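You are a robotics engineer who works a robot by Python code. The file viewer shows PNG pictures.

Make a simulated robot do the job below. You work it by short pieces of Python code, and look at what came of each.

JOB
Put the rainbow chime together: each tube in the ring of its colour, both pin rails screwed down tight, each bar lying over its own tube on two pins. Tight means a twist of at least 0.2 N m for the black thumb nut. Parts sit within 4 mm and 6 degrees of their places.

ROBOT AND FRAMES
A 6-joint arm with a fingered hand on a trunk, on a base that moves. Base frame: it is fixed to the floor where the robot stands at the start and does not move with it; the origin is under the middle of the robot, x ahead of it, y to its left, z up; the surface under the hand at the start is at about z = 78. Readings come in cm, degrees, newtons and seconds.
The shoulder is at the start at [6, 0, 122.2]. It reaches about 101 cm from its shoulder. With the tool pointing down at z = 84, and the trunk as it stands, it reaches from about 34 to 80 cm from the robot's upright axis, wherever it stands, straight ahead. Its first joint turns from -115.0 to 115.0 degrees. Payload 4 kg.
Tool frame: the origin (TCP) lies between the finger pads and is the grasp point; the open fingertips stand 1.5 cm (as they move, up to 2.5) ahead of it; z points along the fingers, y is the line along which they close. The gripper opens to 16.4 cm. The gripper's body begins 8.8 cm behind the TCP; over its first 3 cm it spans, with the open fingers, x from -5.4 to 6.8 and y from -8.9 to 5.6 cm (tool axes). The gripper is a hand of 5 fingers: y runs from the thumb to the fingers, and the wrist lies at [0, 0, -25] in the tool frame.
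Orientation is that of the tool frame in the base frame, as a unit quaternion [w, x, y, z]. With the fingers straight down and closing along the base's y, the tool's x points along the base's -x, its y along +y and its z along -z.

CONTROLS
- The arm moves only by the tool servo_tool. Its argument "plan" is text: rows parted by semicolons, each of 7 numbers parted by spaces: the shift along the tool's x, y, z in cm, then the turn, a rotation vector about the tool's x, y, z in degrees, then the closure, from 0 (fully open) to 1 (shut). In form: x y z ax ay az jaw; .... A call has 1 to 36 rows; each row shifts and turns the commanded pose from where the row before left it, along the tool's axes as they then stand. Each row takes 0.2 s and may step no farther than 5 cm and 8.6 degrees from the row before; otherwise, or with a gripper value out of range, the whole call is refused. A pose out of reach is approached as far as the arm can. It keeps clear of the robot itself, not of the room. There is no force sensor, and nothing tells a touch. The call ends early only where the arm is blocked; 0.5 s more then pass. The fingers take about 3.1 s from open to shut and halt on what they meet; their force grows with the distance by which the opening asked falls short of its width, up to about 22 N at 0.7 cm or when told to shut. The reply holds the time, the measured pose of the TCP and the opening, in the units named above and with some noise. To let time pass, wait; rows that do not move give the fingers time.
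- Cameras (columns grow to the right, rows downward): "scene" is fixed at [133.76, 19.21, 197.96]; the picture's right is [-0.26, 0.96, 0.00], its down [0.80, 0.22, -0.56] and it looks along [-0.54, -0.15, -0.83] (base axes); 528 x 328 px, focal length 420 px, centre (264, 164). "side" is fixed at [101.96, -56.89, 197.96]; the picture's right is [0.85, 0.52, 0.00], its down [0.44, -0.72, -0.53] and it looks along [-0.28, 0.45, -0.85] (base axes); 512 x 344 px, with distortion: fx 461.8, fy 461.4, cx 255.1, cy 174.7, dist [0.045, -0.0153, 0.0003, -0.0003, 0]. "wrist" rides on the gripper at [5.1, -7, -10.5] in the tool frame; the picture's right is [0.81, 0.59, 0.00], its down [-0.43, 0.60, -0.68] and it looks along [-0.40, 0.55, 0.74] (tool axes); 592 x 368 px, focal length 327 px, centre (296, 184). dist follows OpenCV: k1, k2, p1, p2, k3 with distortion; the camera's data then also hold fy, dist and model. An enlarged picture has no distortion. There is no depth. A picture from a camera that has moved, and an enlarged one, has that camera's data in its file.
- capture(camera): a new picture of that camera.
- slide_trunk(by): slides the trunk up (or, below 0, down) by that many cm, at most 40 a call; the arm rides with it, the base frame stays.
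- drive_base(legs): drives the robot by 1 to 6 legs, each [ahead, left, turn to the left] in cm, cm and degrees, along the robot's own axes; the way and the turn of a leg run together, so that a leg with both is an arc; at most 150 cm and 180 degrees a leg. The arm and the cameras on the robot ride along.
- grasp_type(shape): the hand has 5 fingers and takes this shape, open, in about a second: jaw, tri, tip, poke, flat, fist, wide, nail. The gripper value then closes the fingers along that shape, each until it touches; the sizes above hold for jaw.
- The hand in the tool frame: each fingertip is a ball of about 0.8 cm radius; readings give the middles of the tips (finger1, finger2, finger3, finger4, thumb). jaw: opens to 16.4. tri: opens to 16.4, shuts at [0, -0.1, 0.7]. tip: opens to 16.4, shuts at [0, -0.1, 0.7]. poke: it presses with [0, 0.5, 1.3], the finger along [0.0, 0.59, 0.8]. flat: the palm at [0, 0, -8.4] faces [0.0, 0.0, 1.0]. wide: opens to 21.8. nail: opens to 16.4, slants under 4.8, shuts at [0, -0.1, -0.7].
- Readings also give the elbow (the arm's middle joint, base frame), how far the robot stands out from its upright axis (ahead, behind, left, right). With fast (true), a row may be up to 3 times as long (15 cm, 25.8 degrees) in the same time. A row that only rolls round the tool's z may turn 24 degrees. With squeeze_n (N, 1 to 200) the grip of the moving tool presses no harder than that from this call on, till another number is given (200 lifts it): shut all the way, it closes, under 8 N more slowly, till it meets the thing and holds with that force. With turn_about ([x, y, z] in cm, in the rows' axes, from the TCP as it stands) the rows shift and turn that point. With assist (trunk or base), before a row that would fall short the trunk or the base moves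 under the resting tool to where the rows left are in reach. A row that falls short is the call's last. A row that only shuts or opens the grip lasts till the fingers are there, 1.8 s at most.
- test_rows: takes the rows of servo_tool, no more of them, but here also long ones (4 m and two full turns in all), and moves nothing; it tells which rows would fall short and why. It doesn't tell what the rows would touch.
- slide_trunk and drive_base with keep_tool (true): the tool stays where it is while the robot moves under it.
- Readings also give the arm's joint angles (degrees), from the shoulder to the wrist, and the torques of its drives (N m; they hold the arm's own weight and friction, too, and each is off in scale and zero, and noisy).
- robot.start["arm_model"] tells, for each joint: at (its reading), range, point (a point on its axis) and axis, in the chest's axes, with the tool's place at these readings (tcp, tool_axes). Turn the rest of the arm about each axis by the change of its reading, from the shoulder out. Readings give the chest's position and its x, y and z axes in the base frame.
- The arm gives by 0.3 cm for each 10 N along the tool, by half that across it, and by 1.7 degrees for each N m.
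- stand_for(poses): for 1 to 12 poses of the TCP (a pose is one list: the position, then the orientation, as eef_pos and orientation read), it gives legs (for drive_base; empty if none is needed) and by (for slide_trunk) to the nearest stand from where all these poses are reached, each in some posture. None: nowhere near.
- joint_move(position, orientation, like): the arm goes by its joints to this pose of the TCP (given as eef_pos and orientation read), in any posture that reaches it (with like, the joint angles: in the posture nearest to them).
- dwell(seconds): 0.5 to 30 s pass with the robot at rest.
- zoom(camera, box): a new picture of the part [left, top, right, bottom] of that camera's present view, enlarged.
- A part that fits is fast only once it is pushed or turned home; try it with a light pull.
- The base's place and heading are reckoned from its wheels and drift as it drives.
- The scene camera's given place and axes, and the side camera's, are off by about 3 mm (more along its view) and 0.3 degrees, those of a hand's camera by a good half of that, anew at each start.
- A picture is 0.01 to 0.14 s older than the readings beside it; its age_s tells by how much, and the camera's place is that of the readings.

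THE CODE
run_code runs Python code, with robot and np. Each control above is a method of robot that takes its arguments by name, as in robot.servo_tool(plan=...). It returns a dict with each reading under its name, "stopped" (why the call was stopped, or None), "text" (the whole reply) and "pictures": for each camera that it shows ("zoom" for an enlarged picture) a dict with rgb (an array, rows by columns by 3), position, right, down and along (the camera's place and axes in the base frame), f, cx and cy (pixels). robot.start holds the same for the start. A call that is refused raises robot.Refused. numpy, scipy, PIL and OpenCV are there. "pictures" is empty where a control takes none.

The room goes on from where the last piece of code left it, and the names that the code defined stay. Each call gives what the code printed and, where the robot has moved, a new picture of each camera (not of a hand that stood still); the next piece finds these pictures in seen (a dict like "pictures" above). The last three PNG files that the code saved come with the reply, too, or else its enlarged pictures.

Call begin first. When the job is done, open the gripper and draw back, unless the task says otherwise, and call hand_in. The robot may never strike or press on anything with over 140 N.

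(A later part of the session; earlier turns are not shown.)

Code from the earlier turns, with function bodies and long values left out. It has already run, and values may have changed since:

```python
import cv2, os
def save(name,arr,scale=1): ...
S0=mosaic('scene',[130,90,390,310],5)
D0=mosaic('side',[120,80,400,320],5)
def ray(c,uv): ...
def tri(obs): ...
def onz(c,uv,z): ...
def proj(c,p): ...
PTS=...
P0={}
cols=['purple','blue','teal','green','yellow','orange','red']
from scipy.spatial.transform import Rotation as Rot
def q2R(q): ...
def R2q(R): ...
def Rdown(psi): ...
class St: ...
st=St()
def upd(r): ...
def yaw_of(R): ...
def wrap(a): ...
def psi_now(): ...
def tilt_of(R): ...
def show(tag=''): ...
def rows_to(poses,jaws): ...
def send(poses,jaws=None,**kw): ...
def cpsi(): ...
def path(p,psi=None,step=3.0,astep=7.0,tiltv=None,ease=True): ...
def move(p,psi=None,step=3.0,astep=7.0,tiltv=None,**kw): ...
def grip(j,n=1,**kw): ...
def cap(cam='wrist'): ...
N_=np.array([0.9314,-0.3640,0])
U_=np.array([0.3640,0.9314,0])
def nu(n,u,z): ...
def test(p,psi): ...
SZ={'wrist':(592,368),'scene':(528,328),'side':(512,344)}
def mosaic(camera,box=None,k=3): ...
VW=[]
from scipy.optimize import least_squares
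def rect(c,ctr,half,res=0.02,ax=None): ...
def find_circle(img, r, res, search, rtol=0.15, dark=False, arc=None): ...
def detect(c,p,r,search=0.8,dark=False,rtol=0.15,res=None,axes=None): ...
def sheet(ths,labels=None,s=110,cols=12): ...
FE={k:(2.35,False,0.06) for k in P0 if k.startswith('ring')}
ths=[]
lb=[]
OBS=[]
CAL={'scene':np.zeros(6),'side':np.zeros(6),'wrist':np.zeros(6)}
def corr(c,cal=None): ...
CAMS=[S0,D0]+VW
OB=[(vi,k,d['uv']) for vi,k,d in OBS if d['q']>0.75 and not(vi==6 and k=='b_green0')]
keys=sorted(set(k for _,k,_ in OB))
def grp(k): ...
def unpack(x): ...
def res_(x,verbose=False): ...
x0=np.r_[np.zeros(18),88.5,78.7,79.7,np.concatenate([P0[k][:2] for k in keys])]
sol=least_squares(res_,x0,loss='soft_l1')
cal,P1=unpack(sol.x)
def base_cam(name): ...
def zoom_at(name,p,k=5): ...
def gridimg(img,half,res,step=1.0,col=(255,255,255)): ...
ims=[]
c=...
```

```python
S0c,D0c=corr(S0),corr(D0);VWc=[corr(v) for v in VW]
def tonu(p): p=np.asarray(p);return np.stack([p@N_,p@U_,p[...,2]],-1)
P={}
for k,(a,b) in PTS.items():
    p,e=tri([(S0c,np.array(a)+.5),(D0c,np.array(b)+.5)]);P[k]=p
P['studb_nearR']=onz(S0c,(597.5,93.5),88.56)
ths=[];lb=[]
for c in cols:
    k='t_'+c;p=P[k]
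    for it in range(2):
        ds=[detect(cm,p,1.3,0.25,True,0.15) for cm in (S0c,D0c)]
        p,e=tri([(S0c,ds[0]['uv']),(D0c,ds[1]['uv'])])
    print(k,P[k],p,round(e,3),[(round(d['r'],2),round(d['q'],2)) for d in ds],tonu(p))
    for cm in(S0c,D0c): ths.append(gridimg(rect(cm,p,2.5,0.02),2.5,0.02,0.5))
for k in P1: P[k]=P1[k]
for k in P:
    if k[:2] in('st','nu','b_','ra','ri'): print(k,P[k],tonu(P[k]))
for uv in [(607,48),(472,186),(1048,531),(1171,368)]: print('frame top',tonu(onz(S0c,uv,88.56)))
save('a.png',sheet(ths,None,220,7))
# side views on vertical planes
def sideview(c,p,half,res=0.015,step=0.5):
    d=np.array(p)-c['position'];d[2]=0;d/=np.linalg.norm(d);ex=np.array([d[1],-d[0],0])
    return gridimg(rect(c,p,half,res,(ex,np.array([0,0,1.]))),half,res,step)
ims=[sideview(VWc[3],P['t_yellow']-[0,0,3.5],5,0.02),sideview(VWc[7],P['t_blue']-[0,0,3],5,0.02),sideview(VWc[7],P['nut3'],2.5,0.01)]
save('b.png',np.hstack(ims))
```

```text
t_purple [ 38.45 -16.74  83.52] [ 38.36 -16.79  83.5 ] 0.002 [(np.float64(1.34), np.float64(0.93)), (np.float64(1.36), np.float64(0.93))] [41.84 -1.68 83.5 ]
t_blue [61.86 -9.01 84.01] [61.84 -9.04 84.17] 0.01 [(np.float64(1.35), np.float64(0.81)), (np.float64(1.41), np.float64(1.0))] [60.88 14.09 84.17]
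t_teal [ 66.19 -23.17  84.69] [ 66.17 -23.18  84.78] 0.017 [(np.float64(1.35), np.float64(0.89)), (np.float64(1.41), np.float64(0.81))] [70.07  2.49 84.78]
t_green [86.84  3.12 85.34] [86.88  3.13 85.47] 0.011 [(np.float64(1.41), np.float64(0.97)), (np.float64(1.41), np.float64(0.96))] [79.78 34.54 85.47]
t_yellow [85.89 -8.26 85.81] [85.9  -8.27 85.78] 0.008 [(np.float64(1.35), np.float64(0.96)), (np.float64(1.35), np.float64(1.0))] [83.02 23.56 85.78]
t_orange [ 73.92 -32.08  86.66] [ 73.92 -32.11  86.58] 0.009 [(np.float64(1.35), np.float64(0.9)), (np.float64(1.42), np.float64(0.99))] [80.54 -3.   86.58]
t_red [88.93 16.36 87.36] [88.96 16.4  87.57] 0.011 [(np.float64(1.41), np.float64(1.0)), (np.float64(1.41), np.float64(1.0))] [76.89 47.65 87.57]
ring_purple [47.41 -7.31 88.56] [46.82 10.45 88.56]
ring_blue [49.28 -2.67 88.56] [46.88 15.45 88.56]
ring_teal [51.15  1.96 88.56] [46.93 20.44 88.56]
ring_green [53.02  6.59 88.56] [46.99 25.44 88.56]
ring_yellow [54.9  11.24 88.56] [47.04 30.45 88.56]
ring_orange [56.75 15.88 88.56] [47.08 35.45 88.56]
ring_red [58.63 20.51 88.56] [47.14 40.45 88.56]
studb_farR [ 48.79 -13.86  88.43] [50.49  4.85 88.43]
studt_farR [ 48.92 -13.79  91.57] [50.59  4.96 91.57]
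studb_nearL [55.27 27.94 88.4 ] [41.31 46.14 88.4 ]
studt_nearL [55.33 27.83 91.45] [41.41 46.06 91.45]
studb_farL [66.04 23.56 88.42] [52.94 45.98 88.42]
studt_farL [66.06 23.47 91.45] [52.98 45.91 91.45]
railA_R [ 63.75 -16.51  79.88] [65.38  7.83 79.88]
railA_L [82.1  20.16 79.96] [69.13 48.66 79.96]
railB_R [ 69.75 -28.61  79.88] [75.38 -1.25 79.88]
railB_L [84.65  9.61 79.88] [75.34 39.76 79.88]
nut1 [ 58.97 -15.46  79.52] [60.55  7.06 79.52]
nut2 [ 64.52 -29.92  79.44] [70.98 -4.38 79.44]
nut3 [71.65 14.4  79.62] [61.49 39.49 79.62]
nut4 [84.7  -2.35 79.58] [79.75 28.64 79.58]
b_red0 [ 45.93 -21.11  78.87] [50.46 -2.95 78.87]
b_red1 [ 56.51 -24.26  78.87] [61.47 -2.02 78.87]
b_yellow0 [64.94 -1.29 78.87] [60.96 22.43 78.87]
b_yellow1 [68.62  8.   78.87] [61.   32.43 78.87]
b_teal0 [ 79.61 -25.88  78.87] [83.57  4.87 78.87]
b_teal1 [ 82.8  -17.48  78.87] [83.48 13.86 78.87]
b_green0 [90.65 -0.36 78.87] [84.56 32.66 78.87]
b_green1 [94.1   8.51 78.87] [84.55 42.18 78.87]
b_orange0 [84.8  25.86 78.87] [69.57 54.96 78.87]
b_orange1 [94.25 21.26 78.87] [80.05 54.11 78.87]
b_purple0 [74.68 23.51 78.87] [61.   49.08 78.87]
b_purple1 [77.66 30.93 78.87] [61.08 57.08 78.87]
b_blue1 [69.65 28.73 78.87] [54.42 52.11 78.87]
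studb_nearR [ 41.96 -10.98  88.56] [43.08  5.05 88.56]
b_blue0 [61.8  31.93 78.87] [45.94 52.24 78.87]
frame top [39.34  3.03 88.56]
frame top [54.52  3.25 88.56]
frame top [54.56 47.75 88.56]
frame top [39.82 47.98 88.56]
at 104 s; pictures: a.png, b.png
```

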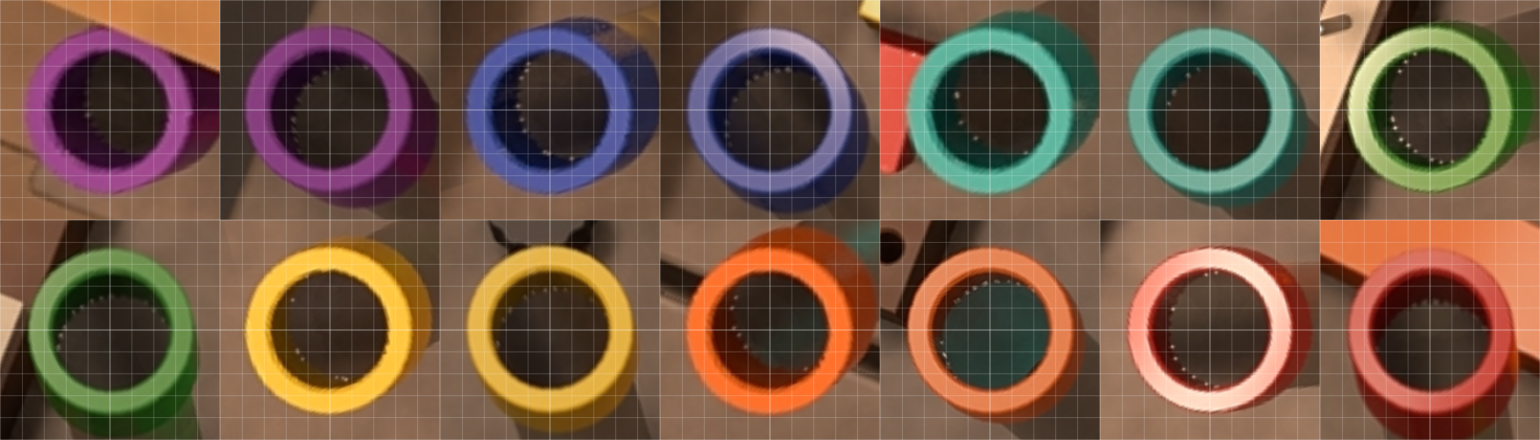

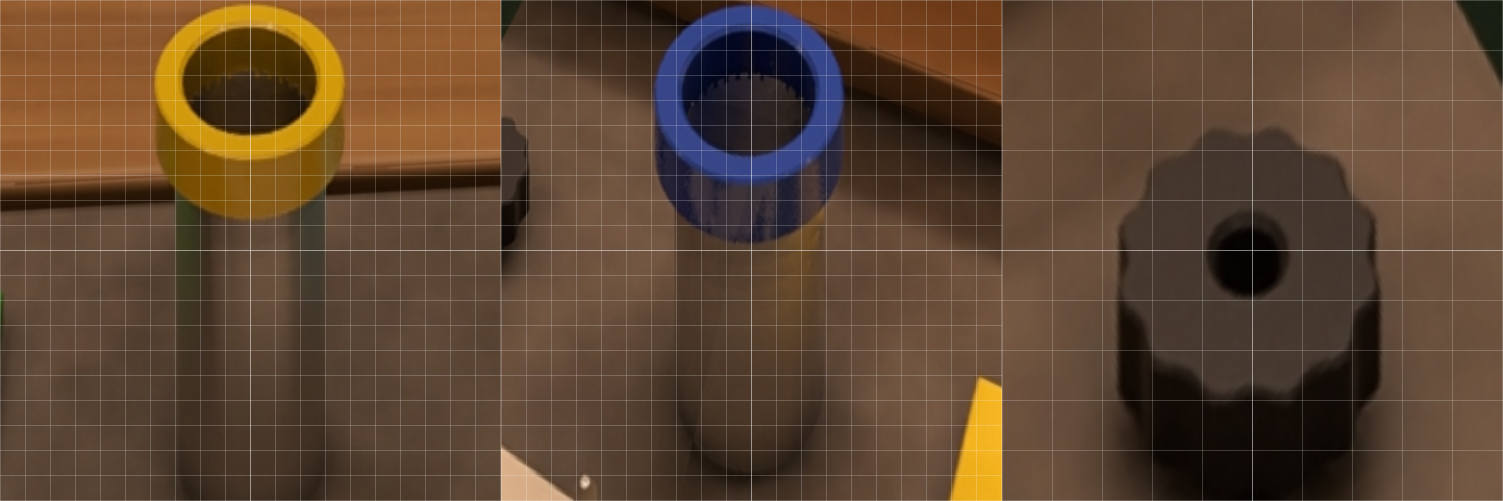

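```python
TZ=78.4;FZ=88.53
TUBE={'purple':[38.38,-16.78,83.5],'blue':[61.84,-9.04,84.1],'teal':[66.17,-23.18,84.75],'green':[86.87,3.13,85.4],'yellow':[85.9,-8.27,85.8],'orange':[73.92,-32.11,86.6],'red':[88.95,16.39,87.5]}
TUBE={k:np.array(v) for k,v in TUBE.items()}
AZ={'f1':-18,'f2':54,'f3':126,'f4':198,'th':-90}
def hand_pts(shape,rho):
    # spheres (tool frame) and radii
    pts=[];rad=[];nm=[]
    for k,a in AZ.items():
        e=np.array([np.cos(np.radians(a)),np.sin(np.radians(a)),0]);z=np.array([0,0,1.])
        if shape!='jaw' and k in('f1','f4'): ch=[(4.2,-8.8),(8.0,-5.2),(10.3,-2.7),(11.75,-0.9)]
        elif shape=='nail': ch=[(4.2,-8.8),(6.5+0.6*(rho-2.8),-4.1),(4.8+(rho-2.8),-1.3),(rho,-0.72)]
        else: ch=[(4.2,-8.8),(6.0+0.45*(rho-3.1),-3.95),(4.0+0.85*(rho-3.1),-1.25),(rho,0.7)]
        for i in range(3):
            for s in np.linspace(0,1,6):
                r_,z_=np.array(ch[i])*(1-s)+np.array(ch[i+1])*s
                pts.append(e*r_+z*z_);rad.append(0.85 if i==2 else 1.0);nm.append(k+str(i))
    for a in np.radians(np.arange(0,360,18)):
        for z_ in(-10,-11.5,-13,-15): pts.append([4.4*np.cos(a),4.4*np.sin(a),z_]);rad.append(1.25);nm.append('palm')
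    pts.append([5.6,-7.7,-11.4]);rad.append(2.1);nm.append('cam')
    return np.array(pts),np.array(rad),nm
def box_d(q,lo,hi):
    d=np.maximum(np.array(lo)-q,q-np.array(hi));return np.linalg.norm(np.maximum(d,0),axis=1)+np.minimum(d.max(1),0)
def cyl_d(W,c,r,z0,z1):
    a=np.linalg.norm(W[:,:2]-np.asarray(c)[:2],axis=1)-r;b=np.maximum(z0-W[:,2],W[:,2]-z1)
    return np.hypot(np.maximum(a,0),np.maximum(b,0))+np.minimum(np.maximum(a,b),0)
def seg_d(W,a,b,hw,z0,z1):
    a=np.asarray(a)[:2];b=np.asarray(b)[:2];L=np.linalg.norm(b-a);e=(b-a)/L
    q=np.stack([(W[:,:2]-a)@e,(W[:,:2]-a)@np.array([-e[1],e[0]]),W[:,2]],1)
    return box_d(q,[0,-hw,z0],[L,hw,z1])
OBST={}
OBST['top']=lambda W:box_d(tonu(W),[39.4,3.05,FZ-1.2],[54.65,47.9,FZ])
OBST['plate']=lambda W:box_d(tonu(W),[39.4,3.05,TZ],[54.65,47.9,TZ+0.8])
OBST['endR']=lambda W:box_d(tonu(W),[40,3.5,TZ],[54.1,6,FZ])
OBST['endL']=lambda W:box_d(tonu(W),[40,45,TZ],[54.1,47.5,FZ])
for k in('farR','farL','nearR','nearL'): OBST['stud'+k]=lambda W,c=P['studb_'+k]:cyl_d(W,c,0.35,FZ,FZ+3)
for c in cols:
    OBST['t_'+c]=lambda W,t=TUBE[c]:cyl_d(W,t,1.9,TZ,t[2])
    a,b=P['b_%s0'%c],P['b_%s1'%c];m=(a+b)/2
    OBST['b_'+c]=lambda W,a=m+(a-m)*1.8,b=m+(b-m)*1.8:seg_d(W,a,b,1.45,TZ,TZ+0.5)
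for i in range(1,5): OBST['nut%d'%i]=lambda W,c=P['nut%d'%i]:cyl_d(W,c,1.3,TZ,TZ+1.2)
for k in 'AB':
    a,b=P['rail%s_R'%k],P['rail%s_L'%k];e=(b-a)/41
    OBST['rail'+k]=lambda W,a=a-e*1.2,b=b+e*1.2:seg_d(W,a,b,0.85,TZ,TZ+3.0)
def Rof(psi,tiltv=None): return (np.eye(3) if tiltv is None else Rot.from_rotvec(tiltv,degrees=True).as_matrix())@Rdown(psi)
def clear(p,psi,shape,rho,skip=(),tiltv=None,up=0,n=3):
    pts,rad,nm=hand_pts(shape,rho);W=np.asarray(p)+pts@Rof(psi,tiltv).T
    if up: 
        K=np.arange(0,up+0.1,1.0);W=np.concatenate([W+[0,0,k] for k in K]);rad=np.tile(rad,len(K));nm=nm*len(K)
    out=[]
    for k,f in OBST.items():
        if k in skip: continue
        d=f(W)-rad;i=d.argmin();out.append((round(float(d[i]),2),k,nm[i]))
    return sorted(out)[:n]
def fine(p,psi=None,tiltv=None,tol=0.04,atol=0.12,it=4,usez=True,**kw):
    p=np.array(p,float);R=Rof(psi_now() if psi is None else psi,tiltv)
    for i in range(it):
        e=p-st.p
        if not usez: e[2]=0
        a=Rot.from_matrix(R@st.R.T).as_rotvec(degrees=True)
        if np.linalg.norm(e)<tol and np.linalg.norm(a)<atol: break
        assert np.linalg.norm(e)<1.5 and np.linalg.norm(a)<4,(e,a)
        send([(st.cp+e*0.9,Rot.from_rotvec(a*0.7,degrees=True).as_matrix()@st.cR)],**kw)
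    return p-st.p
def rel(d,step=1.0,**kw):
    d=np.array(d,float);n=max(1,int(np.ceil(np.linalg.norm(d)/step)))
    return send([(st.cp+d*(i+1)/n,st.cR) for i in range(n)],**kw)
for c in cols:
    t=TUBE[c]+[0,0,0.1]
    best=sorted([(clear(t,ps,'jaw',3.3,('t_'+c,),up=8,n=1)[0],ps) for ps in range(-150,-70,4)],reverse=True)[:2]
    print(c,best)
upd(robot.grasp_type(shape='jaw'));grip(0.68)
t=TUBE['red']
move(t+[0,0,5],-90);show();print(fine(t+[0,0,5],-90));show()
move(t+[0,0,2.2],-90,step=1);print(fine(t+[0,0,2.2],-90));show();print(st.r['fingertips'])
c=zoom_at('wrist',t,2.5);d=detect(c,t,1.35,0.5,True);print(d['p']-t,d['r'],d['q'])
save('a.png',np.hstack([c['rgb'],cv2.resize(d['th'],(368,368))]))
```

```text
purple [((-0.91, 'top', 'f20'), -98), ((-1.01, 'top', 'f11'), -102)]
blue [((0.23, 'top', 'th0'), -146), ((0.23, 'top', 'f10'), -74)]
teal [((2.41, 'railB', 'f32'), -110), ((2.38, 'railB', 'f22'), -114)]
green [((2.66, 'railB', 'th2'), -146), ((2.66, 'railB', 'f12'), -74)]
yellow [((4.74, 'railB', 'th2'), -146), ((4.74, 'railB', 'f12'), -74)]
orange [((4.22, 'railB', 'th2'), -90), ((4.18, 'railB', 'f12'), -86)]
red [((5.94, 'railB', 'f42'), -74), ((5.94, 'railB', 'f32'), -146)]
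 t 110.3 p [88.97 16.29 92.56] cmd [88.95 16.39 92.5 ] psi -90.00 tilt 0.26 w 5.12 stop None
[-0.14 -0.1  -0.01]
 t 113.1 p [89.09 16.49 92.51] cmd [89.25 16.48 92.42] psi -90.00 tilt 0.26 w 5.12 stop None
[-0.01  0.01  0.05]
 t 116.8 p [88.96 16.38 89.65] cmd [89.22 16.4  89.5 ] psi -89.84 tilt 0.26 w 5.12 stop None
[[3.33, -1.04, 0.57], [2.06, 2.66, 0.7], [-1.98, 2.85, 0.74], [-3.13, -1.19, 0.7], [-0.01, -3.37, 0.67]]
[ 0.55 -0.47  0.  ] 1.249865869213329 0.16666666666666666
at 117 s; pictures: scene, wrist, side, a.png
```

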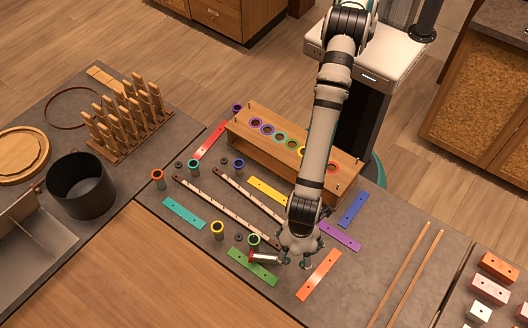

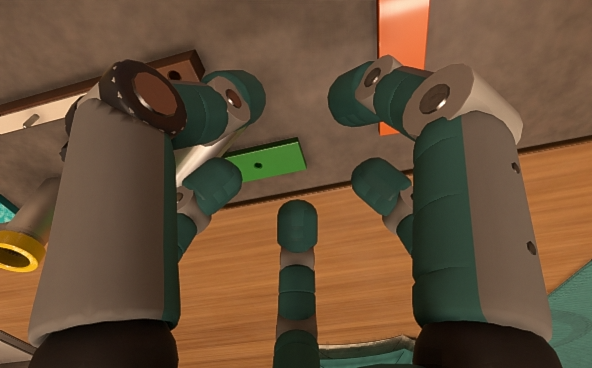

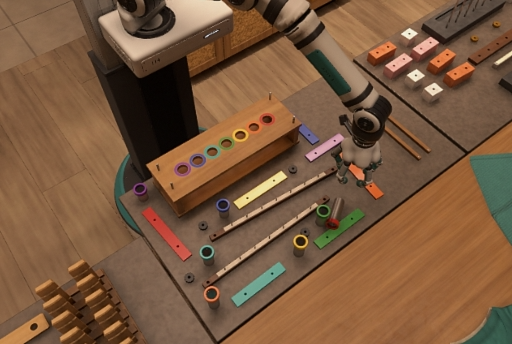

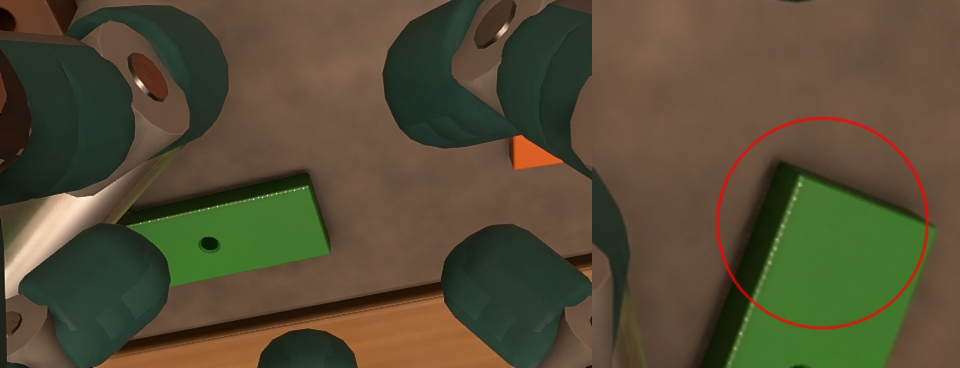

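```python
print(st.r['text'])
a=zoom_at('scene',[88,11,84],4);b=zoom_at('side',[88,13,84],4)
save('a.png',a['rgb'],2);save('b.png',b['rgb'],2)
print(proj(a,st.p)*2,proj(b,st.p)*2,proj(a,TUBE['red'])*2,proj(b,TUBE['red'])*2)
for f in st.r['fingertips']:
    w=st.p+st.R@np.array(f);print(w,proj(a,w)*2,proj(b,w)*2)
```

```text
time: 116.8
eef_pos: [88.96, 16.38, 89.65]
orientation: [0.001, 0.706, 0.708, 0.002]
gripper_width: 5.12
shape: jaw
fingertips: [[3.33, -1.04, 0.57], [2.06, 2.66, 0.7], [-1.98, 2.85, 0.74], [-3.13, -1.19, 0.7], [-0.01, -3.37, 0.67]]
joint angles: [-20.6, 59.6, 0.0, 68.3, 0.3, 51.6, -0.8]
joint torques: [-0.38, -19.33, 0.34, -9.58, -0.06, 0.13, -0.01]
elbow: [54.08, 16.53, 136.71]
joints allow a turn about the tool's z of: [170.0, -170.0]
trunk travel left (down, up): [-75.0, 24.0]
robot x, y, heading: [16.6, 19.19, -21.2]
stands out: [76.1, 32.5, 31.6, 30.8]
chest position: [16.74, 19.15, 122.23]
chest axes: [[0.9322, -0.362, -0.0021], [0.362, 0.9322, -0.0017], [0.0026, 0.0008, 1.0]]
[679.42 328.5 ] [607.79 203.51] [675.59 352.08] [596.82 236.12]
[87.91 19.71 89.08] [779.68 330.67] [617.81 131.18]
[91.62 18.45 88.96] [721.   423.14] [699.13 204.61]
[91.82 14.41 88.92] [603.14 399.56] [655.75 292.68]
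[87.78 13.25 88.94] [596.94 283.14] [534.49 265.11]
[85.59 16.36 88.97] [698.32 247.54] [516.33 172.44]
at 117 s; pictures: a.png, b.png
```

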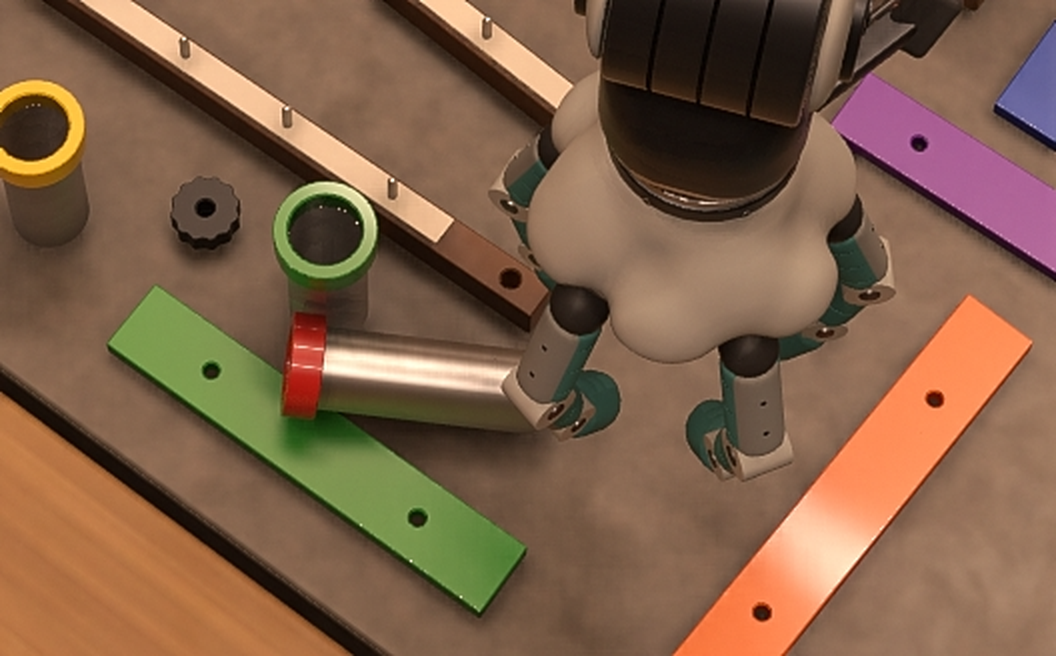

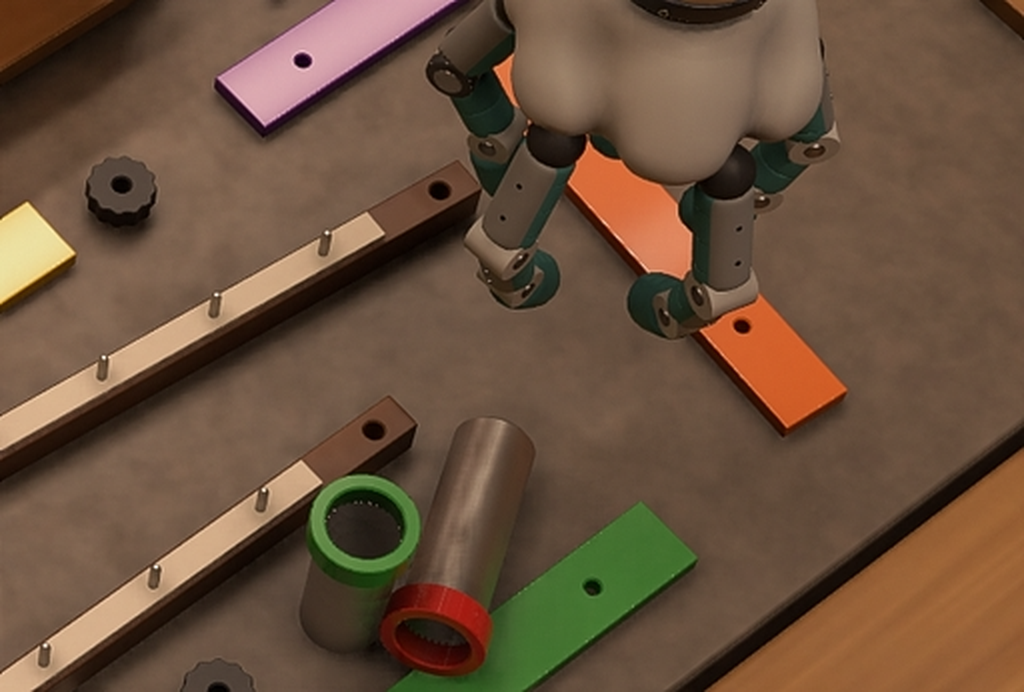

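```python
move(st.cp+[0,0,12],step=2);move(nu(60,62,104),-70);show()
S1=mosaic('scene',[140,95,375,305],4);S1c=corr(S1)
save('a.png',S1['rgb'])
for k,(r_,dk,rt) in FE.items():
    d=detect(S1c,P[k],r_,0.5,dk,rt);print(k,(d['p']-P[k])[:2],round(d['q'],2),end=' | ')
print()
for c in cols:
    d=detect(S1c,TUBE[c],1.37,0.5,True);print(c,(d['p']-TUBE[c])[:2],round(d['q'],2))
```

```text
t 121.1 p [ 78.31  36.01 104.17] cmd [ 78.45  35.91 104.  ] psi -70.21 tilt 0.16 w 5.12 stop None
ring_purple [ 0. -0.] 1.0 | ring_blue [-0. -0.] 1.0 | ring_teal [-0.    0.01] 0.99 | ring_green [-0.01  0.01] 1.0 | ring_yellow [-0.02 -0.01] 1.0 | ring_orange [0.45 0.59] 0.28 | ring_red [-0.01  0.  ] 1.0 | b_red0 [0.05 0.02] 0.76 | b_red1 [-0.03 -0.01] 0.88 | b_yellow0 [ 0.01 -0.01] 1.0 | b_yellow1 [ 0.01 -0.01] 0.79 | b_teal0 [ 0.02 -0.01] 0.81 | b_teal1 [-0.05 -0.03] 0.9 | b_green0 [0.02 0.02] 0.6 | b_green1 [-0.05 -0.  ] 0.99 | b_orange0 [-0.04  0.04] 0.71 | b_orange1 [-0.05  0.04] 0.93 | b_purple0 [0.03 0.  ] 0.62 | b_purple1 [-0.05  0.01] 0.86 | b_blue1 [-0.06 -0.  ] 0.89 | b_blue0 [-0.02  0.02] 0.76 | railA_R [ 0.01 -0.01] 0.6 | railA_L [0.08 0.03] 0.57 | railB_R [0.02 0.  ] 0.78 | railB_L [-0.02  0.01] 0.89 | 
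purple [-0.02 -0.02] 0.86
blue [-0.05 -0.01] 0.64
teal [-0.   -0.02] 0.85
green [-0.06 -0.01] 0.96
yellow [-0.01  0.01] 0.92
orange [0.01 0.01] 0.92
red [0.41 0.22] 0.31
at 121 s; pictures: scene, wrist, side, a.png
```

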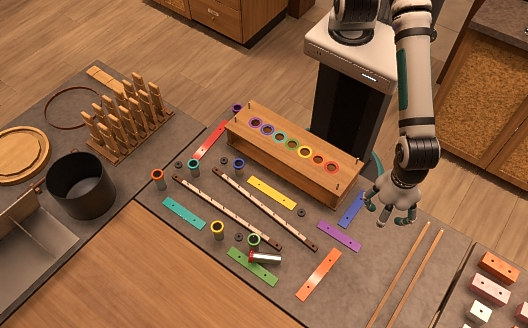

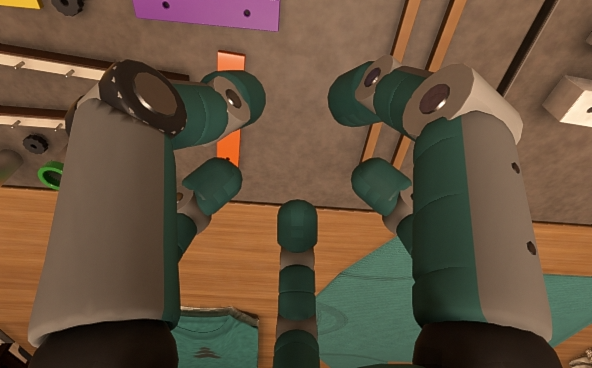

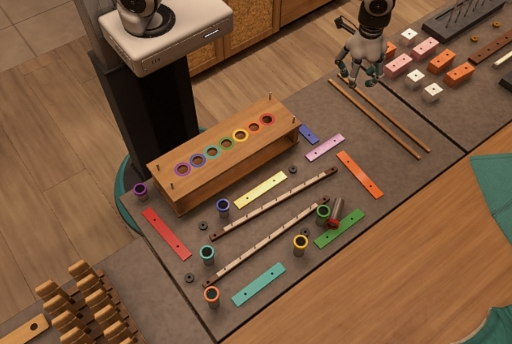

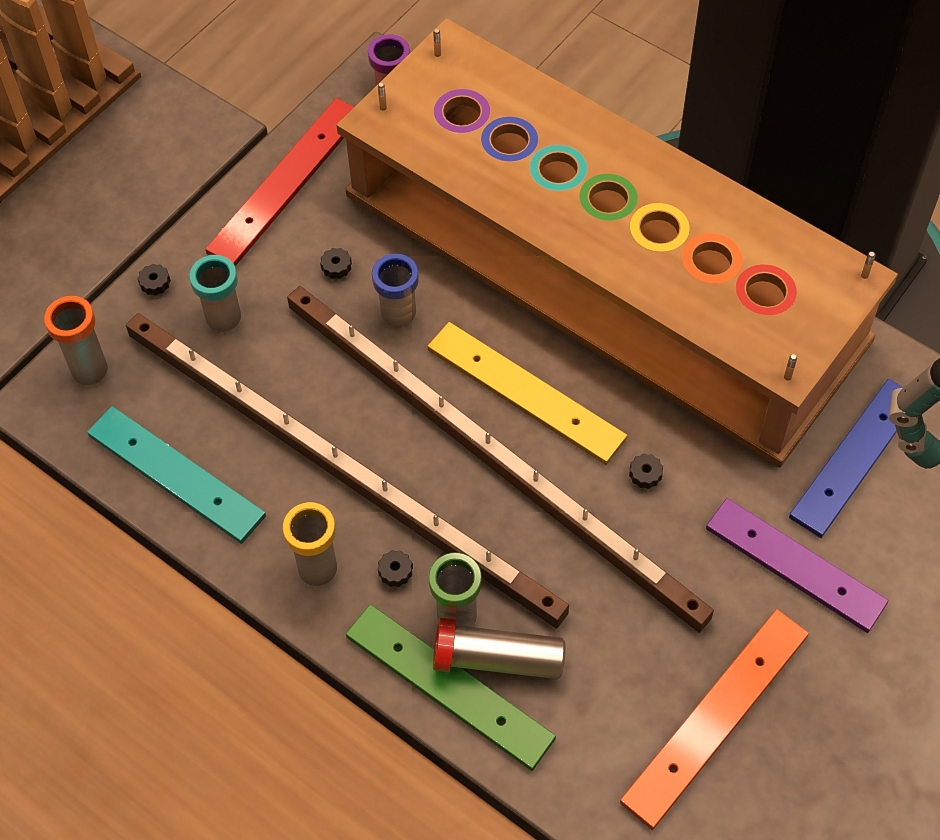

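```python
t=TUBE['green']
move([t[0],t[1],102],-90);show()
ims=[]
for h in (10,5,2.5):
    move(t+[0,0,h],step=1.5);show()
    c=zoom_at('wrist',t,2.5);d=detect(c,t,1.37,0.5,True);print(d['p']-t,d['r'],d['q'])
    ims.append(np.hstack([c['rgb'],cv2.resize(d['th'],(368,368))]))
    if d['q']<0.4 and h<10: break
save('a.png',np.vstack(ims))
```

```text
t 124.3 p [ 86.61   2.89 102.26] cmd [ 86.87   3.13 102.  ] psi -89.92 tilt 0.34 w 5.12 stop None
 t 126.0 p [86.52  3.04 95.67] cmd [86.87  3.13 95.4 ] psi -89.84 tilt 0.26 w 5.12 stop None
[0.08 0.35 0.  ] 1.4108922242856914 0.7777777777777778
 t 127.6 p [86.52  2.89 90.47] cmd [86.87  3.13 90.4 ] psi -89.84 tilt 0.26 w 5.12 stop None
[0.1  0.39 0.  ] 1.358691245495635 0.7361111111111112
 t 128.5 p [86.65  2.9  88.07] cmd [86.87  3.13 87.9 ] psi -89.84 tilt 0.26 w 5.12 stop None
[0.02 0.22 0.  ] 1.3638760260497942 0.7916666666666666
at 128 s; pictures: scene, wrist, side, a.png
```

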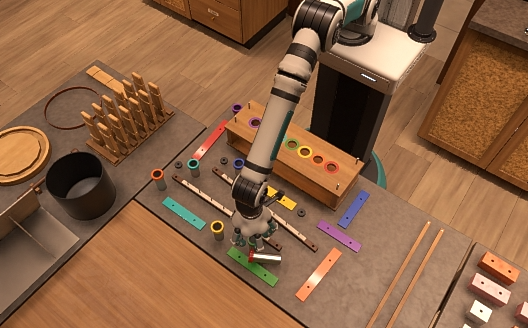

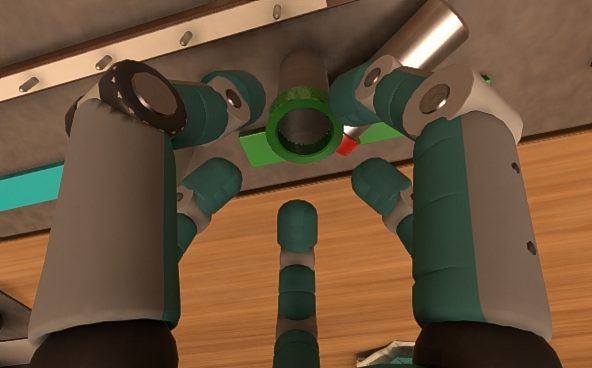

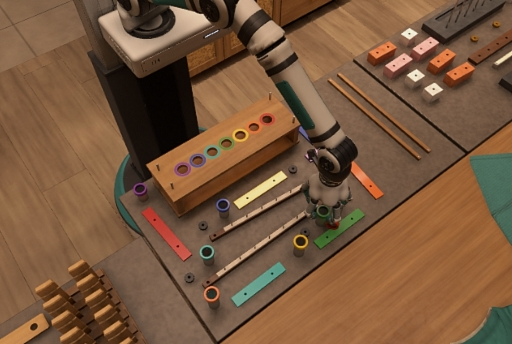

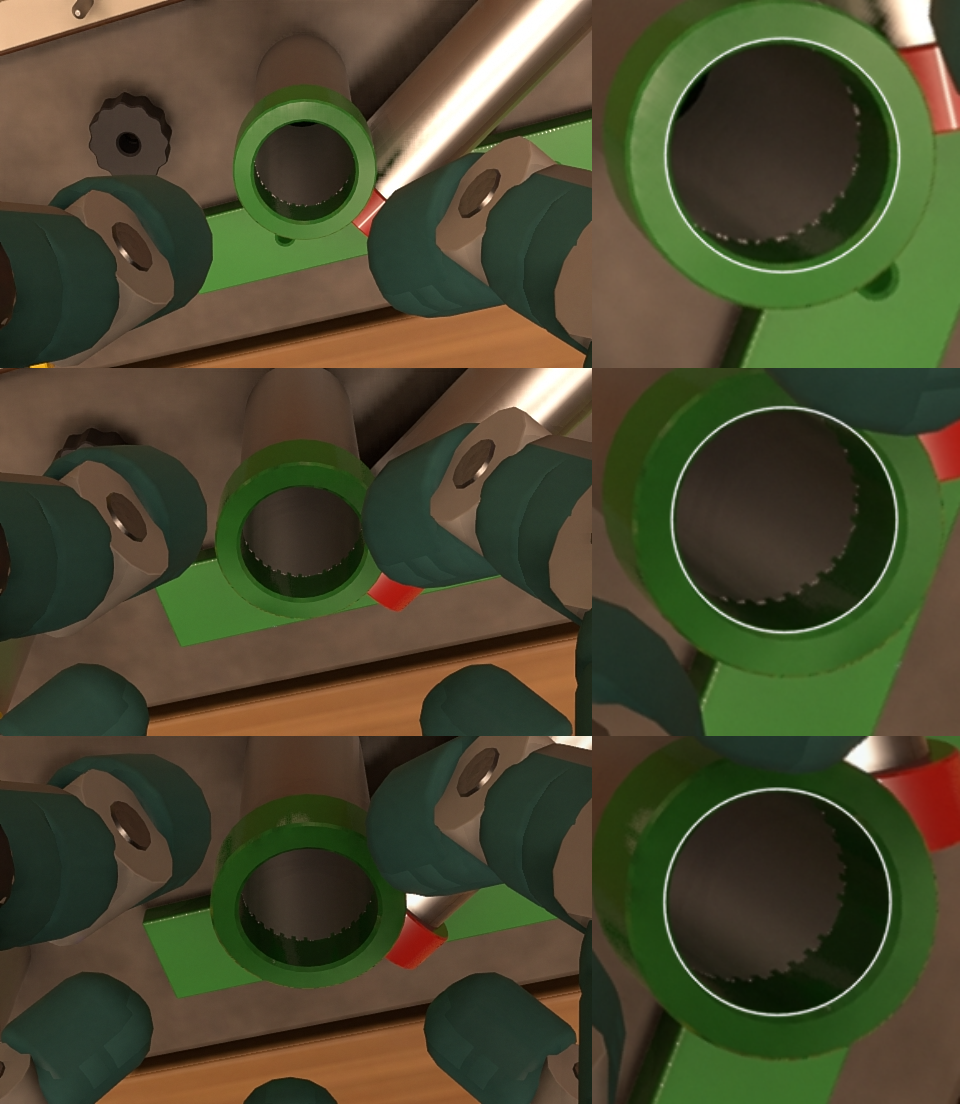

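```python
move([st.cp[0],st.cp[1],100],step=2);grip(0.1)
g=P['ring_green']
move(g+[0,0,11],-250)
VC=[]
def rawzoom(box):
    d=dict(robot.zoom(camera='wrist',box=box)['pictures']['zoom']);d['name']='wrist';d['tp']=st.p.copy();d['tR']=st.R.copy();return d
for h,pss in ((4,(-250,-190,-130,-70,-10,40)),(9,(20,-50,-120,-190,-255))):
    for ps in pss:
        move(g+[0,0,h],ps,step=2);upd(robot.dwell(seconds=0.5));show()
        VC.append(rawzoom([110,10,482,241]))
OB2=[];ths=[];lb=[]
for i,c in enumerate(VC):
    cc=corr(c)
    for k in cols:
        k='ring_'+k;uv=proj(cc,P[k])
        if not(30<uv[0]<562 and 10<uv[1]<358): continue
        d=detect(cc,P[k],2.38,0.6,False,0.05)
        if d['q']>0.6: OB2.append((len(CAMS)+i,k,d['uv']));ths.append(d['th']);lb.append('%d %.2f %.2f'%(i,d['r'],d['q']));print(i,k,d['p']-P[k],round(d['r'],3))
save('a.png',sheet(ths,lb))
```

```text
t 141.1 p [52.81  6.63 92.52] cmd [53.02  6.59 92.56] psi -250.05 tilt 0.26 w 14.59 stop None
 t 144.1 p [52.91  6.58 92.71] cmd [53.02  6.59 92.56] psi -190.21 tilt 0.23 w 14.59 stop None
 t 147.2 p [52.86  6.68 92.66] cmd [53.02  6.59 92.56] psi -129.95 tilt 0.00 w 14.59 stop None
 t 150.2 p [52.84  6.61 92.84] cmd [53.02  6.59 92.56] psi -70.21 tilt 0.11 w 14.59 stop None
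 t 153.3 p [52.78  6.53 92.7 ] cmd [53.02  6.59 92.56] psi -9.87 tilt 0.00 w 14.59 stop None
 t 156.0 p [52.9   6.51 92.66] cmd [53.02  6.59 92.56] psi 39.77 tilt 0.11 w 14.59 stop None
 t 157.8 p [52.75  6.48 97.63] cmd [53.02  6.59 97.56] psi 20.28 tilt 0.16 w 14.59 stop None
 t 161.2 p [52.78  6.54 97.66] cmd [53.02  6.59 97.56] psi -49.80 tilt 0.23 w 14.59 stop None
 t 164.5 p [52.72  6.55 97.64] cmd [53.02  6.59 97.56] psi -119.74 tilt 0.11 w 14.59 stop None
 t 167.8 p [52.74  6.58 97.69] cmd [53.02  6.59 97.56] psi -189.76 tilt 0.16 w 14.59 stop None
 t 171.3 p [52.78  6.6  97.67] cmd [53.02  6.59 97.56] psi -254.89 tilt 0.32 w 14.59 stop None
0 ring_teal [-0.06 -0.19  0.  ] 2.357
0 ring_green [-0.07 -0.21  0.  ] 2.36
0 ring_yellow [-0.08 -0.23  0.  ] 2.372
1 ring_blue [ 0.12 -0.21  0.  ] 2.365
1 ring_teal [ 0.13 -0.21  0.  ] 2.367
1 ring_green [ 0.14 -0.22  0.  ] 2.367
2 ring_blue [0.05 0.03 0.  ] 2.38
2 ring_teal [0.08 0.07 0.  ] 2.377
2 ring_green [0.11 0.08 0.  ] 2.375
2 ring_yellow [0.13 0.08 0.  ] 2.379
3 ring_teal [0.18 0.16 0.  ] 2.374
3 ring_green [0.18 0.16 0.  ] 2.367
3 ring_yellow [0.17 0.13 0.  ] 2.369
4 ring_teal [-0.17  0.11  0.  ] 2.348
4 ring_green [-0.18  0.05  0.  ] 2.343
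4 ring_yellow [-0.2  -0.02  0.  ] 2.35
5 ring_green [-0.19  0.05  0.  ] 2.382
5 ring_yellow [-0.17  0.08  0.  ] 2.394
5 ring_orange [-0.12  0.11  0.  ] 2.396
6 ring_green [-0.17 -0.04  0.  ] 2.353
6 ring_yellow [-0.18 -0.08  0.  ] 2.362
6 ring_orange [-0.17 -0.12  0.  ] 2.362
6 ring_red [-0.19 -0.14  0.  ] 2.35
7 ring_teal [-0.04  0.01  0.  ] 2.378
7 ring_green [-0.02  0.01  0.  ] 2.371
7 ring_yellow [-0.01 -0.01  0.  ] 2.378
7 ring_orange [ 0.02 -0.03  0.  ] 2.373
8 ring_purple [0.08 0.01 0.  ] 2.372
8 ring_blue [0.08 0.03 0.  ] 2.369
8 ring_teal [0.08 0.05 0.  ] 2.367
8 ring_green [0.08 0.06 0.  ] 2.362
9 ring_purple [ 0.03 -0.07  0.  ] 2.356
9 ring_blue [ 0.04 -0.1   0.  ] 2.354
9 ring_teal [ 0.04 -0.12  0.  ] 2.357
9 ring_green [ 0.05 -0.15  0.  ] 2.358
10 ring_teal [-0.02 -0.17  0.  ] 2.361
10 ring_green [-0.03 -0.18  0.  ] 2.364
10 ring_yellow [-0.03 -0.2   0.  ] 2.377
at 171 s; pictures: scene, wrist, side, a.png
```

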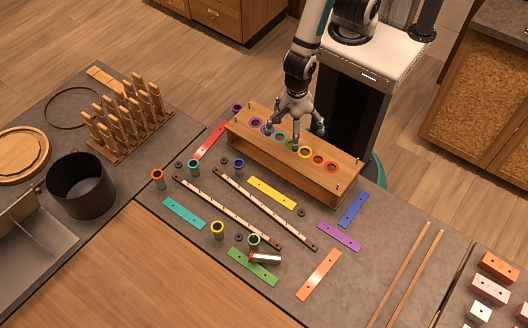

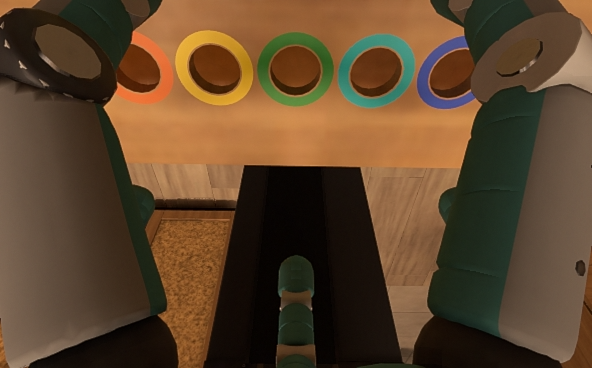

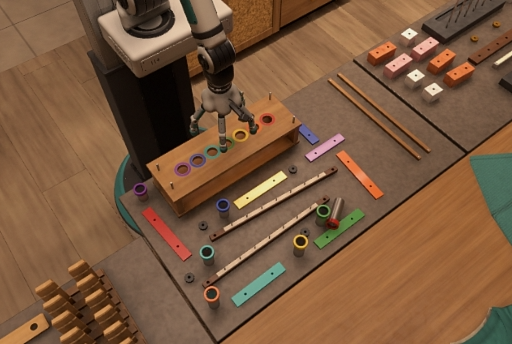

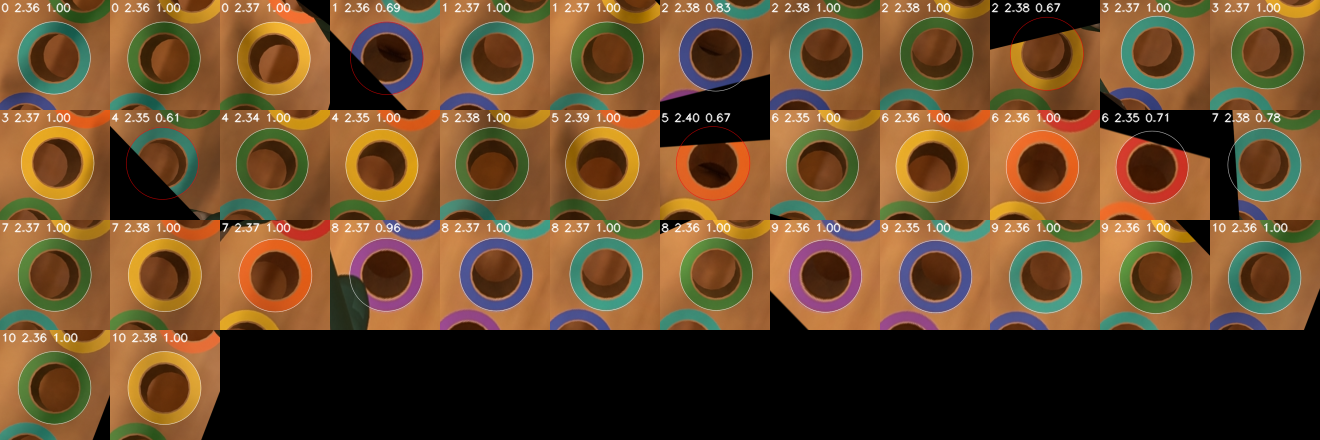

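```python
CAMS=[S0,D0]+VW+VC
OBA=OB+OB2
nW=len(CAMS)-2
nP=21+2*len(keys)
def perturb(c,v):
    Q=Rot.from_rotvec(v[3:],degrees=True).as_matrix();d=dict(c)
    d['position']=c['tp']+v[:3]+Q@(c['position']-c['tp'])
    for a in('right','down','along'): d[a]=Q@c[a]
    return d
def res2(x,verbose=False):
    cal,pts=unpack(x);cs=[corr(c,cal) for c in CAMS];pv=x[nP:].reshape(nW,6)
    cs=cs[:2]+[perturb(c,v) for c,v in zip(cs[2:],pv)]
    out=[]
    for vi,k,uv in OBA:
        c=cs[vi];e=(proj(c,pts[k])-uv)/c['f']*np.linalg.norm(pts[k]-c['position'])
        out+=list(e/(0.02 if vi<2 else 0.01))
    if verbose: print('rms',np.sqrt(np.mean(np.array(out)**2)))
    out+=list(x[0:3]/0.6)+list(x[3:6]/0.4)+list(x[6:9]/0.6)+list(x[9:12]/0.4)+list(x[12:15]/0.2)+list(x[15:18]/0.2)
    out+=list((pv/np.array([.06,.06,.06,.15,.15,.15])).ravel())
    return np.array(out)
sol2=least_squares(res2,np.r_[sol.x,np.zeros(6*nW)],max_nfev=20)
res2(sol2.x,True)
cal2,P2=unpack(sol2.x);print(cal2,sol2.x[18:21])
print(sol2.x[nP:].reshape(nW,6))
for k in P2: print(k,P2[k]-P1[k],end=' | ')
```

```text
rms 0.33467165105192165
{'scene': array([-0.11, -0.17, -0.2 ,  0.01,  0.05,  0.12]), 'side': array([ 0.35, -0.35,  0.09, -0.16, -0.31, -0.07]), 'wrist': array([ 0.01, -0.23, -0.15,  0.01, -0.13, -0.07])} [88.53 78.84 79.87]
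[[-0.03 -0.02  0.04 -0.06  0.01 -0.01]
 [-0.1  -0.02  0.04 -0.07  0.03  0.07]
 [ 0.03 -0.01  0.   -0.01 -0.07 -0.04]
 [-0.01  0.03 -0.01  0.07 -0.1   0.07]
 [-0.03  0.03  0.03  0.02  0.04 -0.04]
 [ 0.08 -0.09 -0.02 -0.01 -0.02 -0.04]
 [-0.03 -0.01 -0.03  0.01 -0.01  0.01]
 [ 0.01  0.03  0.    0.08 -0.06  0.01]
 [ 0.03  0.03  0.01  0.01 -0.01 -0.04]
 [-0.04  0.06 -0.03  0.06  0.01 -0.03]
 [ 0.05 -0.1  -0.06  0.01 -0.05  0.13]
 [-0.12 -0.03 -0.02 -0.01  0.06  0.  ]
 [ 0.01 -0.01  0.11  0.06 -0.04 -0.02]
 [ 0.03 -0.04 -0.07 -0.09  0.02 -0.03]
 [ 0.02  0.02  0.06  0.1  -0.06 -0.07]
 [ 0.04  0.1  -0.06  0.02 -0.    0.11]
 [ 0.03 -0.02  0.01  0.02 -0.05 -0.12]
 [ 0.04  0.03  0.01 -0.03 -0.02  0.05]
 [-0.02  0.03 -0.    0.02  0.02 -0.04]]
b_blue0 [-0.1  -0.03 -0.03] | b_blue1 [-0.09  0.01 -0.03] | b_green0 [ 0.01  0.14 -0.03] | b_green1 [-0.03  0.13 -0.03] | b_orange0 [-0.1   0.07 -0.03] | b_orange1 [-0.08  0.12 -0.03] | b_purple0 [-0.08  0.03 -0.03] | b_purple1 [-0.11  0.04 -0.03] | b_red0 [ 0.1  -0.05 -0.03] | b_red1 [ 0.1  -0.01 -0.03] | b_teal0 [ 0.1   0.09 -0.03] | b_teal1 [ 0.08  0.1  -0.03] | b_yellow0 [ 0.01  0.   -0.03] | b_yellow1 [-0.02  0.01 -0.03] | railA_R [ 0.08 -0.   -0.02] | railB_L [-0.05  0.09 -0.02] | railB_R [ 0.12  0.05 -0.02] | ring_blue [ 0.03 -0.04 -0.03] | ring_green [-0.   -0.02 -0.03] | ring_orange [-0.02 -0.03 -0.03] | ring_purple [ 0.05 -0.04 -0.03] | ring_red [-0.06 -0.02 -0.03] | ring_teal [ 0.02 -0.03 -0.03] | ring_yellow [-0.02 -0.03 -0.03] |
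at 171 s; pictures: none, as the robot has not moved
```

```python
CAL.update(cal2)
S0c,D0c=corr(S0),corr(D0);VWc=[corr(v) for v in VW]
for k,(a,b) in PTS.items():
    P[k],e=tri([(S0c,np.array(a)+.5),(D0c,np.array(b)+.5)])
P['studb_nearR']=onz(S0c,(597.5,93.5),FZ)
for k in P2: P[k]=P2[k].copy()
for c in cols:
    ds=[detect(cm,TUBE[c],1.37,0.25,True,0.15) for cm in (S0c,D0c)]
    p,e=tri([(S0c,ds[0]['uv']),(D0c,ds[1]['uv'])]);print(c,p,p-TUBE[c]);TUBE[c][:2]=p[:2]
cc=corr(VC[0]);d=detect(cc,P['ring_green'],2.37,0.3,False,0.05)
im1=gridimg(rect(cc,d['p'],2.5,0.007),2.5,0.007,0.5)
print('hole r',detect(cc,d['p'],1.58,0.1,True,0.06)['r'])
def totool(p): return st.R.T@(np.asarray(p)-st.p)
def tube_top(t,k=2.5):
    c=zoom_at('wrist',t,k);d=detect(c,t,1.38,0.5,True,0.12)
    return d,c
def goto(p,psi=None,**kw):
    # move so that the measured pose comes near p, keeping the present bias
    b=st.cp-st.p
    return move(np.array(p)+b,psi,**kw)
grip(0.68)
t=TUBE['green']
move([st.cp[0],st.cp[1],102],step=2);move([t[0],t[1],102],-90)
goto(t+[0,0,3],step=1.5)
d,c=tube_top(t);e=d['p']-st.p;print('offset',e,d['q'],d['r'])
assert d['q']>0.55 and np.linalg.norm(e[:2])<0.5
rel([e[0],e[1],0]);rel([0,0,e[2]+0.1],step=0.8);show()
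d,c=tube_top(t);e=d['p']-st.p;print('offset',e,d['q'],d['r'])
save('a.png',im1);save('b.png',c['rgb'])
```

```text
purple [ 38.44 -16.87  83.47] [ 0.06 -0.09 -0.03]
blue [61.89 -9.02 84.16] [0.05 0.02 0.06]
teal [ 66.27 -23.14  84.77] [0.1  0.04 0.02]
green [86.88  3.23 85.46] [0.01 0.1  0.06]
yellow [85.93 -8.16 85.78] [ 0.03  0.11 -0.02]
orange [ 74.05 -32.03  86.57] [ 0.13  0.08 -0.03]
red [88.9  16.49 87.56] [-0.05  0.1   0.06]
hole r 1.5626545505567517
offset [-0.16 -0.03 -3.04] 0.7916666666666666 1.3595820759588517
 t 185.3 p [86.65  3.41 85.54] cmd [86.92  3.32 85.32] psi -90.16 tilt 0.34 w 5.38 stop None
offset [ 0.11 -0.12 -0.14] 0.8194444444444444 1.356673611906357
at 185 s; pictures: scene, wrist, side, a.png, b.png
```

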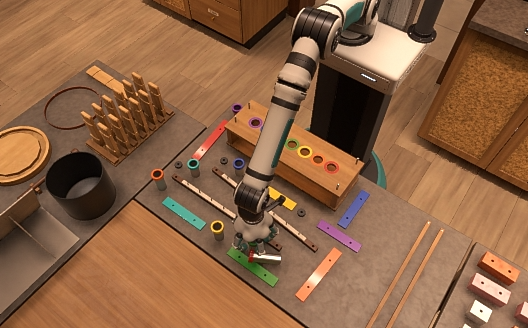

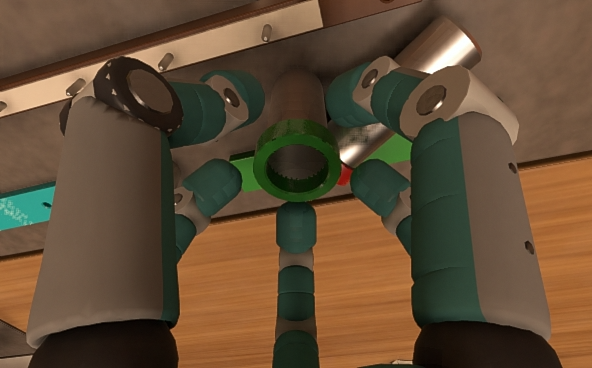

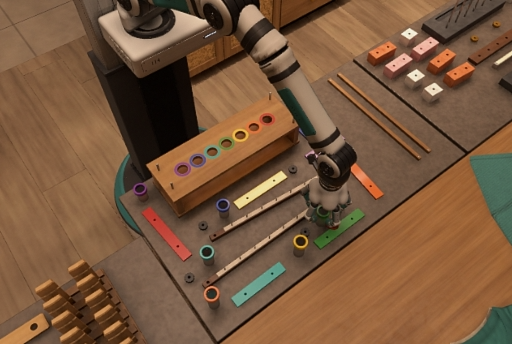

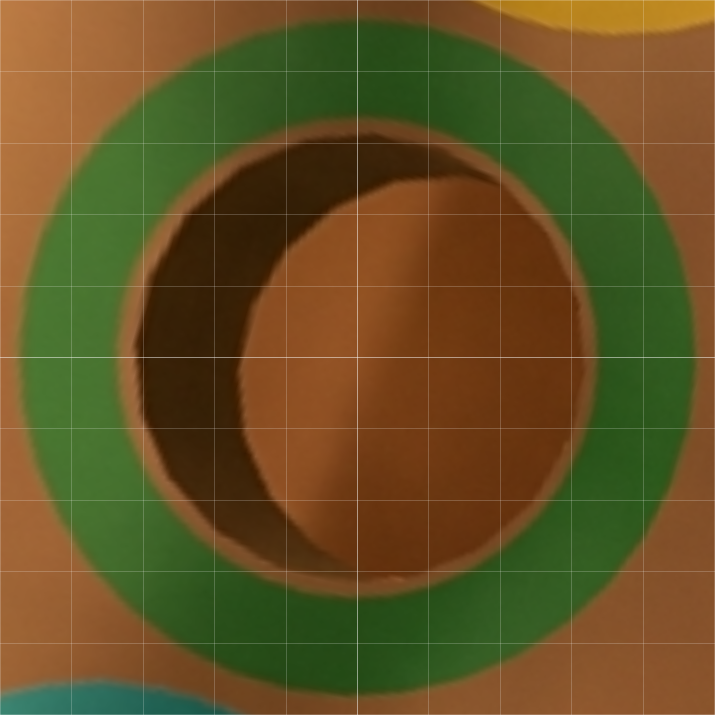

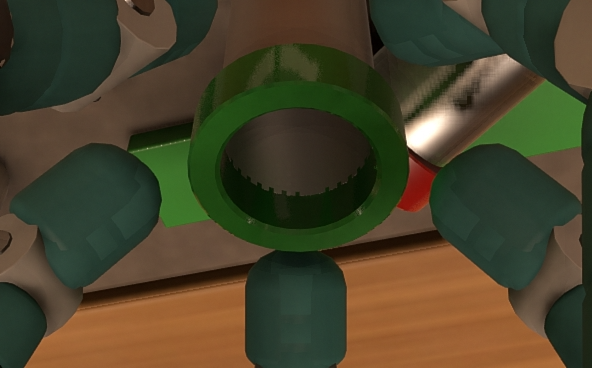

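```python
rel([0.08,-0.08,0])
d,c=tube_top(t);e=d['p']-st.p;print('offset',e,d['q'],d['r'])
grip(1.0,squeeze_n=5);show();print(st.r['fingertips'])
grip(1.0);show();print(st.r['fingertips'])
d,c1=tube_top(t);e=d['p']-st.p;print('offset',e,d['q'],d['r'])
rel([0,0,1.6],step=0.4);show()
rel([0,0,8],step=1.5);show();print(st.r['fingertips'])
c2=zoom_at('wrist',st.p-[0,0,2.5],2.0)
a=zoom_at('scene',st.p-[0,0,2],6);b=zoom_at('side',st.p-[0,0,2],6)
save('a.png',np.hstack([c1['rgb'],c2['rgb']]));save('b.png',np.hstack([a['rgb'],b['rgb'][:328]]),1.5)
```

```text
offset [ 0.09 -0.06 -0.26] 0.8055555555555556 1.3616184684209032
 t 187.6 p [86.8   3.23 85.65] cmd [87.    3.24 85.32] psi -90.16 tilt 0.34 w 3.29 stop None
[[2.22, -0.81, 0.76], [1.39, 1.88, 0.59], [-1.47, 1.99, 0.58], [-2.37, -0.76, 0.71], [0.07, -2.26, 0.56]]
 t 187.9 p [86.79  3.23 85.65] cmd [87.    3.24 85.32] psi -90.16 tilt 0.34 w 3.32 stop None
[[2.22, -0.81, 0.76], [1.39, 1.88, 0.59], [-1.47, 1.99, 0.58], [-2.37, -0.76, 0.71], [0.07, -2.26, 0.56]]
offset [ 0.07 -0.14 -0.25] 0.7777777777777778 1.3573123011424948
 t 189.0 p [86.76  3.31 87.05] cmd [87.    3.24 86.92] psi -90.16 tilt 0.34 w 3.32 stop None
 t 190.6 p [86.77  3.3  95.27] cmd [87.    3.24 94.92] psi -90.16 tilt 0.34 w 3.32 stop None
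[[2.22, -0.81, 0.76], [1.39, 1.88, 0.59], [-1.47, 1.99, 0.58], [-2.37, -0.76, 0.71], [0.07, -2.26, 0.56]]
at 191 s; pictures: scene, wrist, side, a.png, b.png
```

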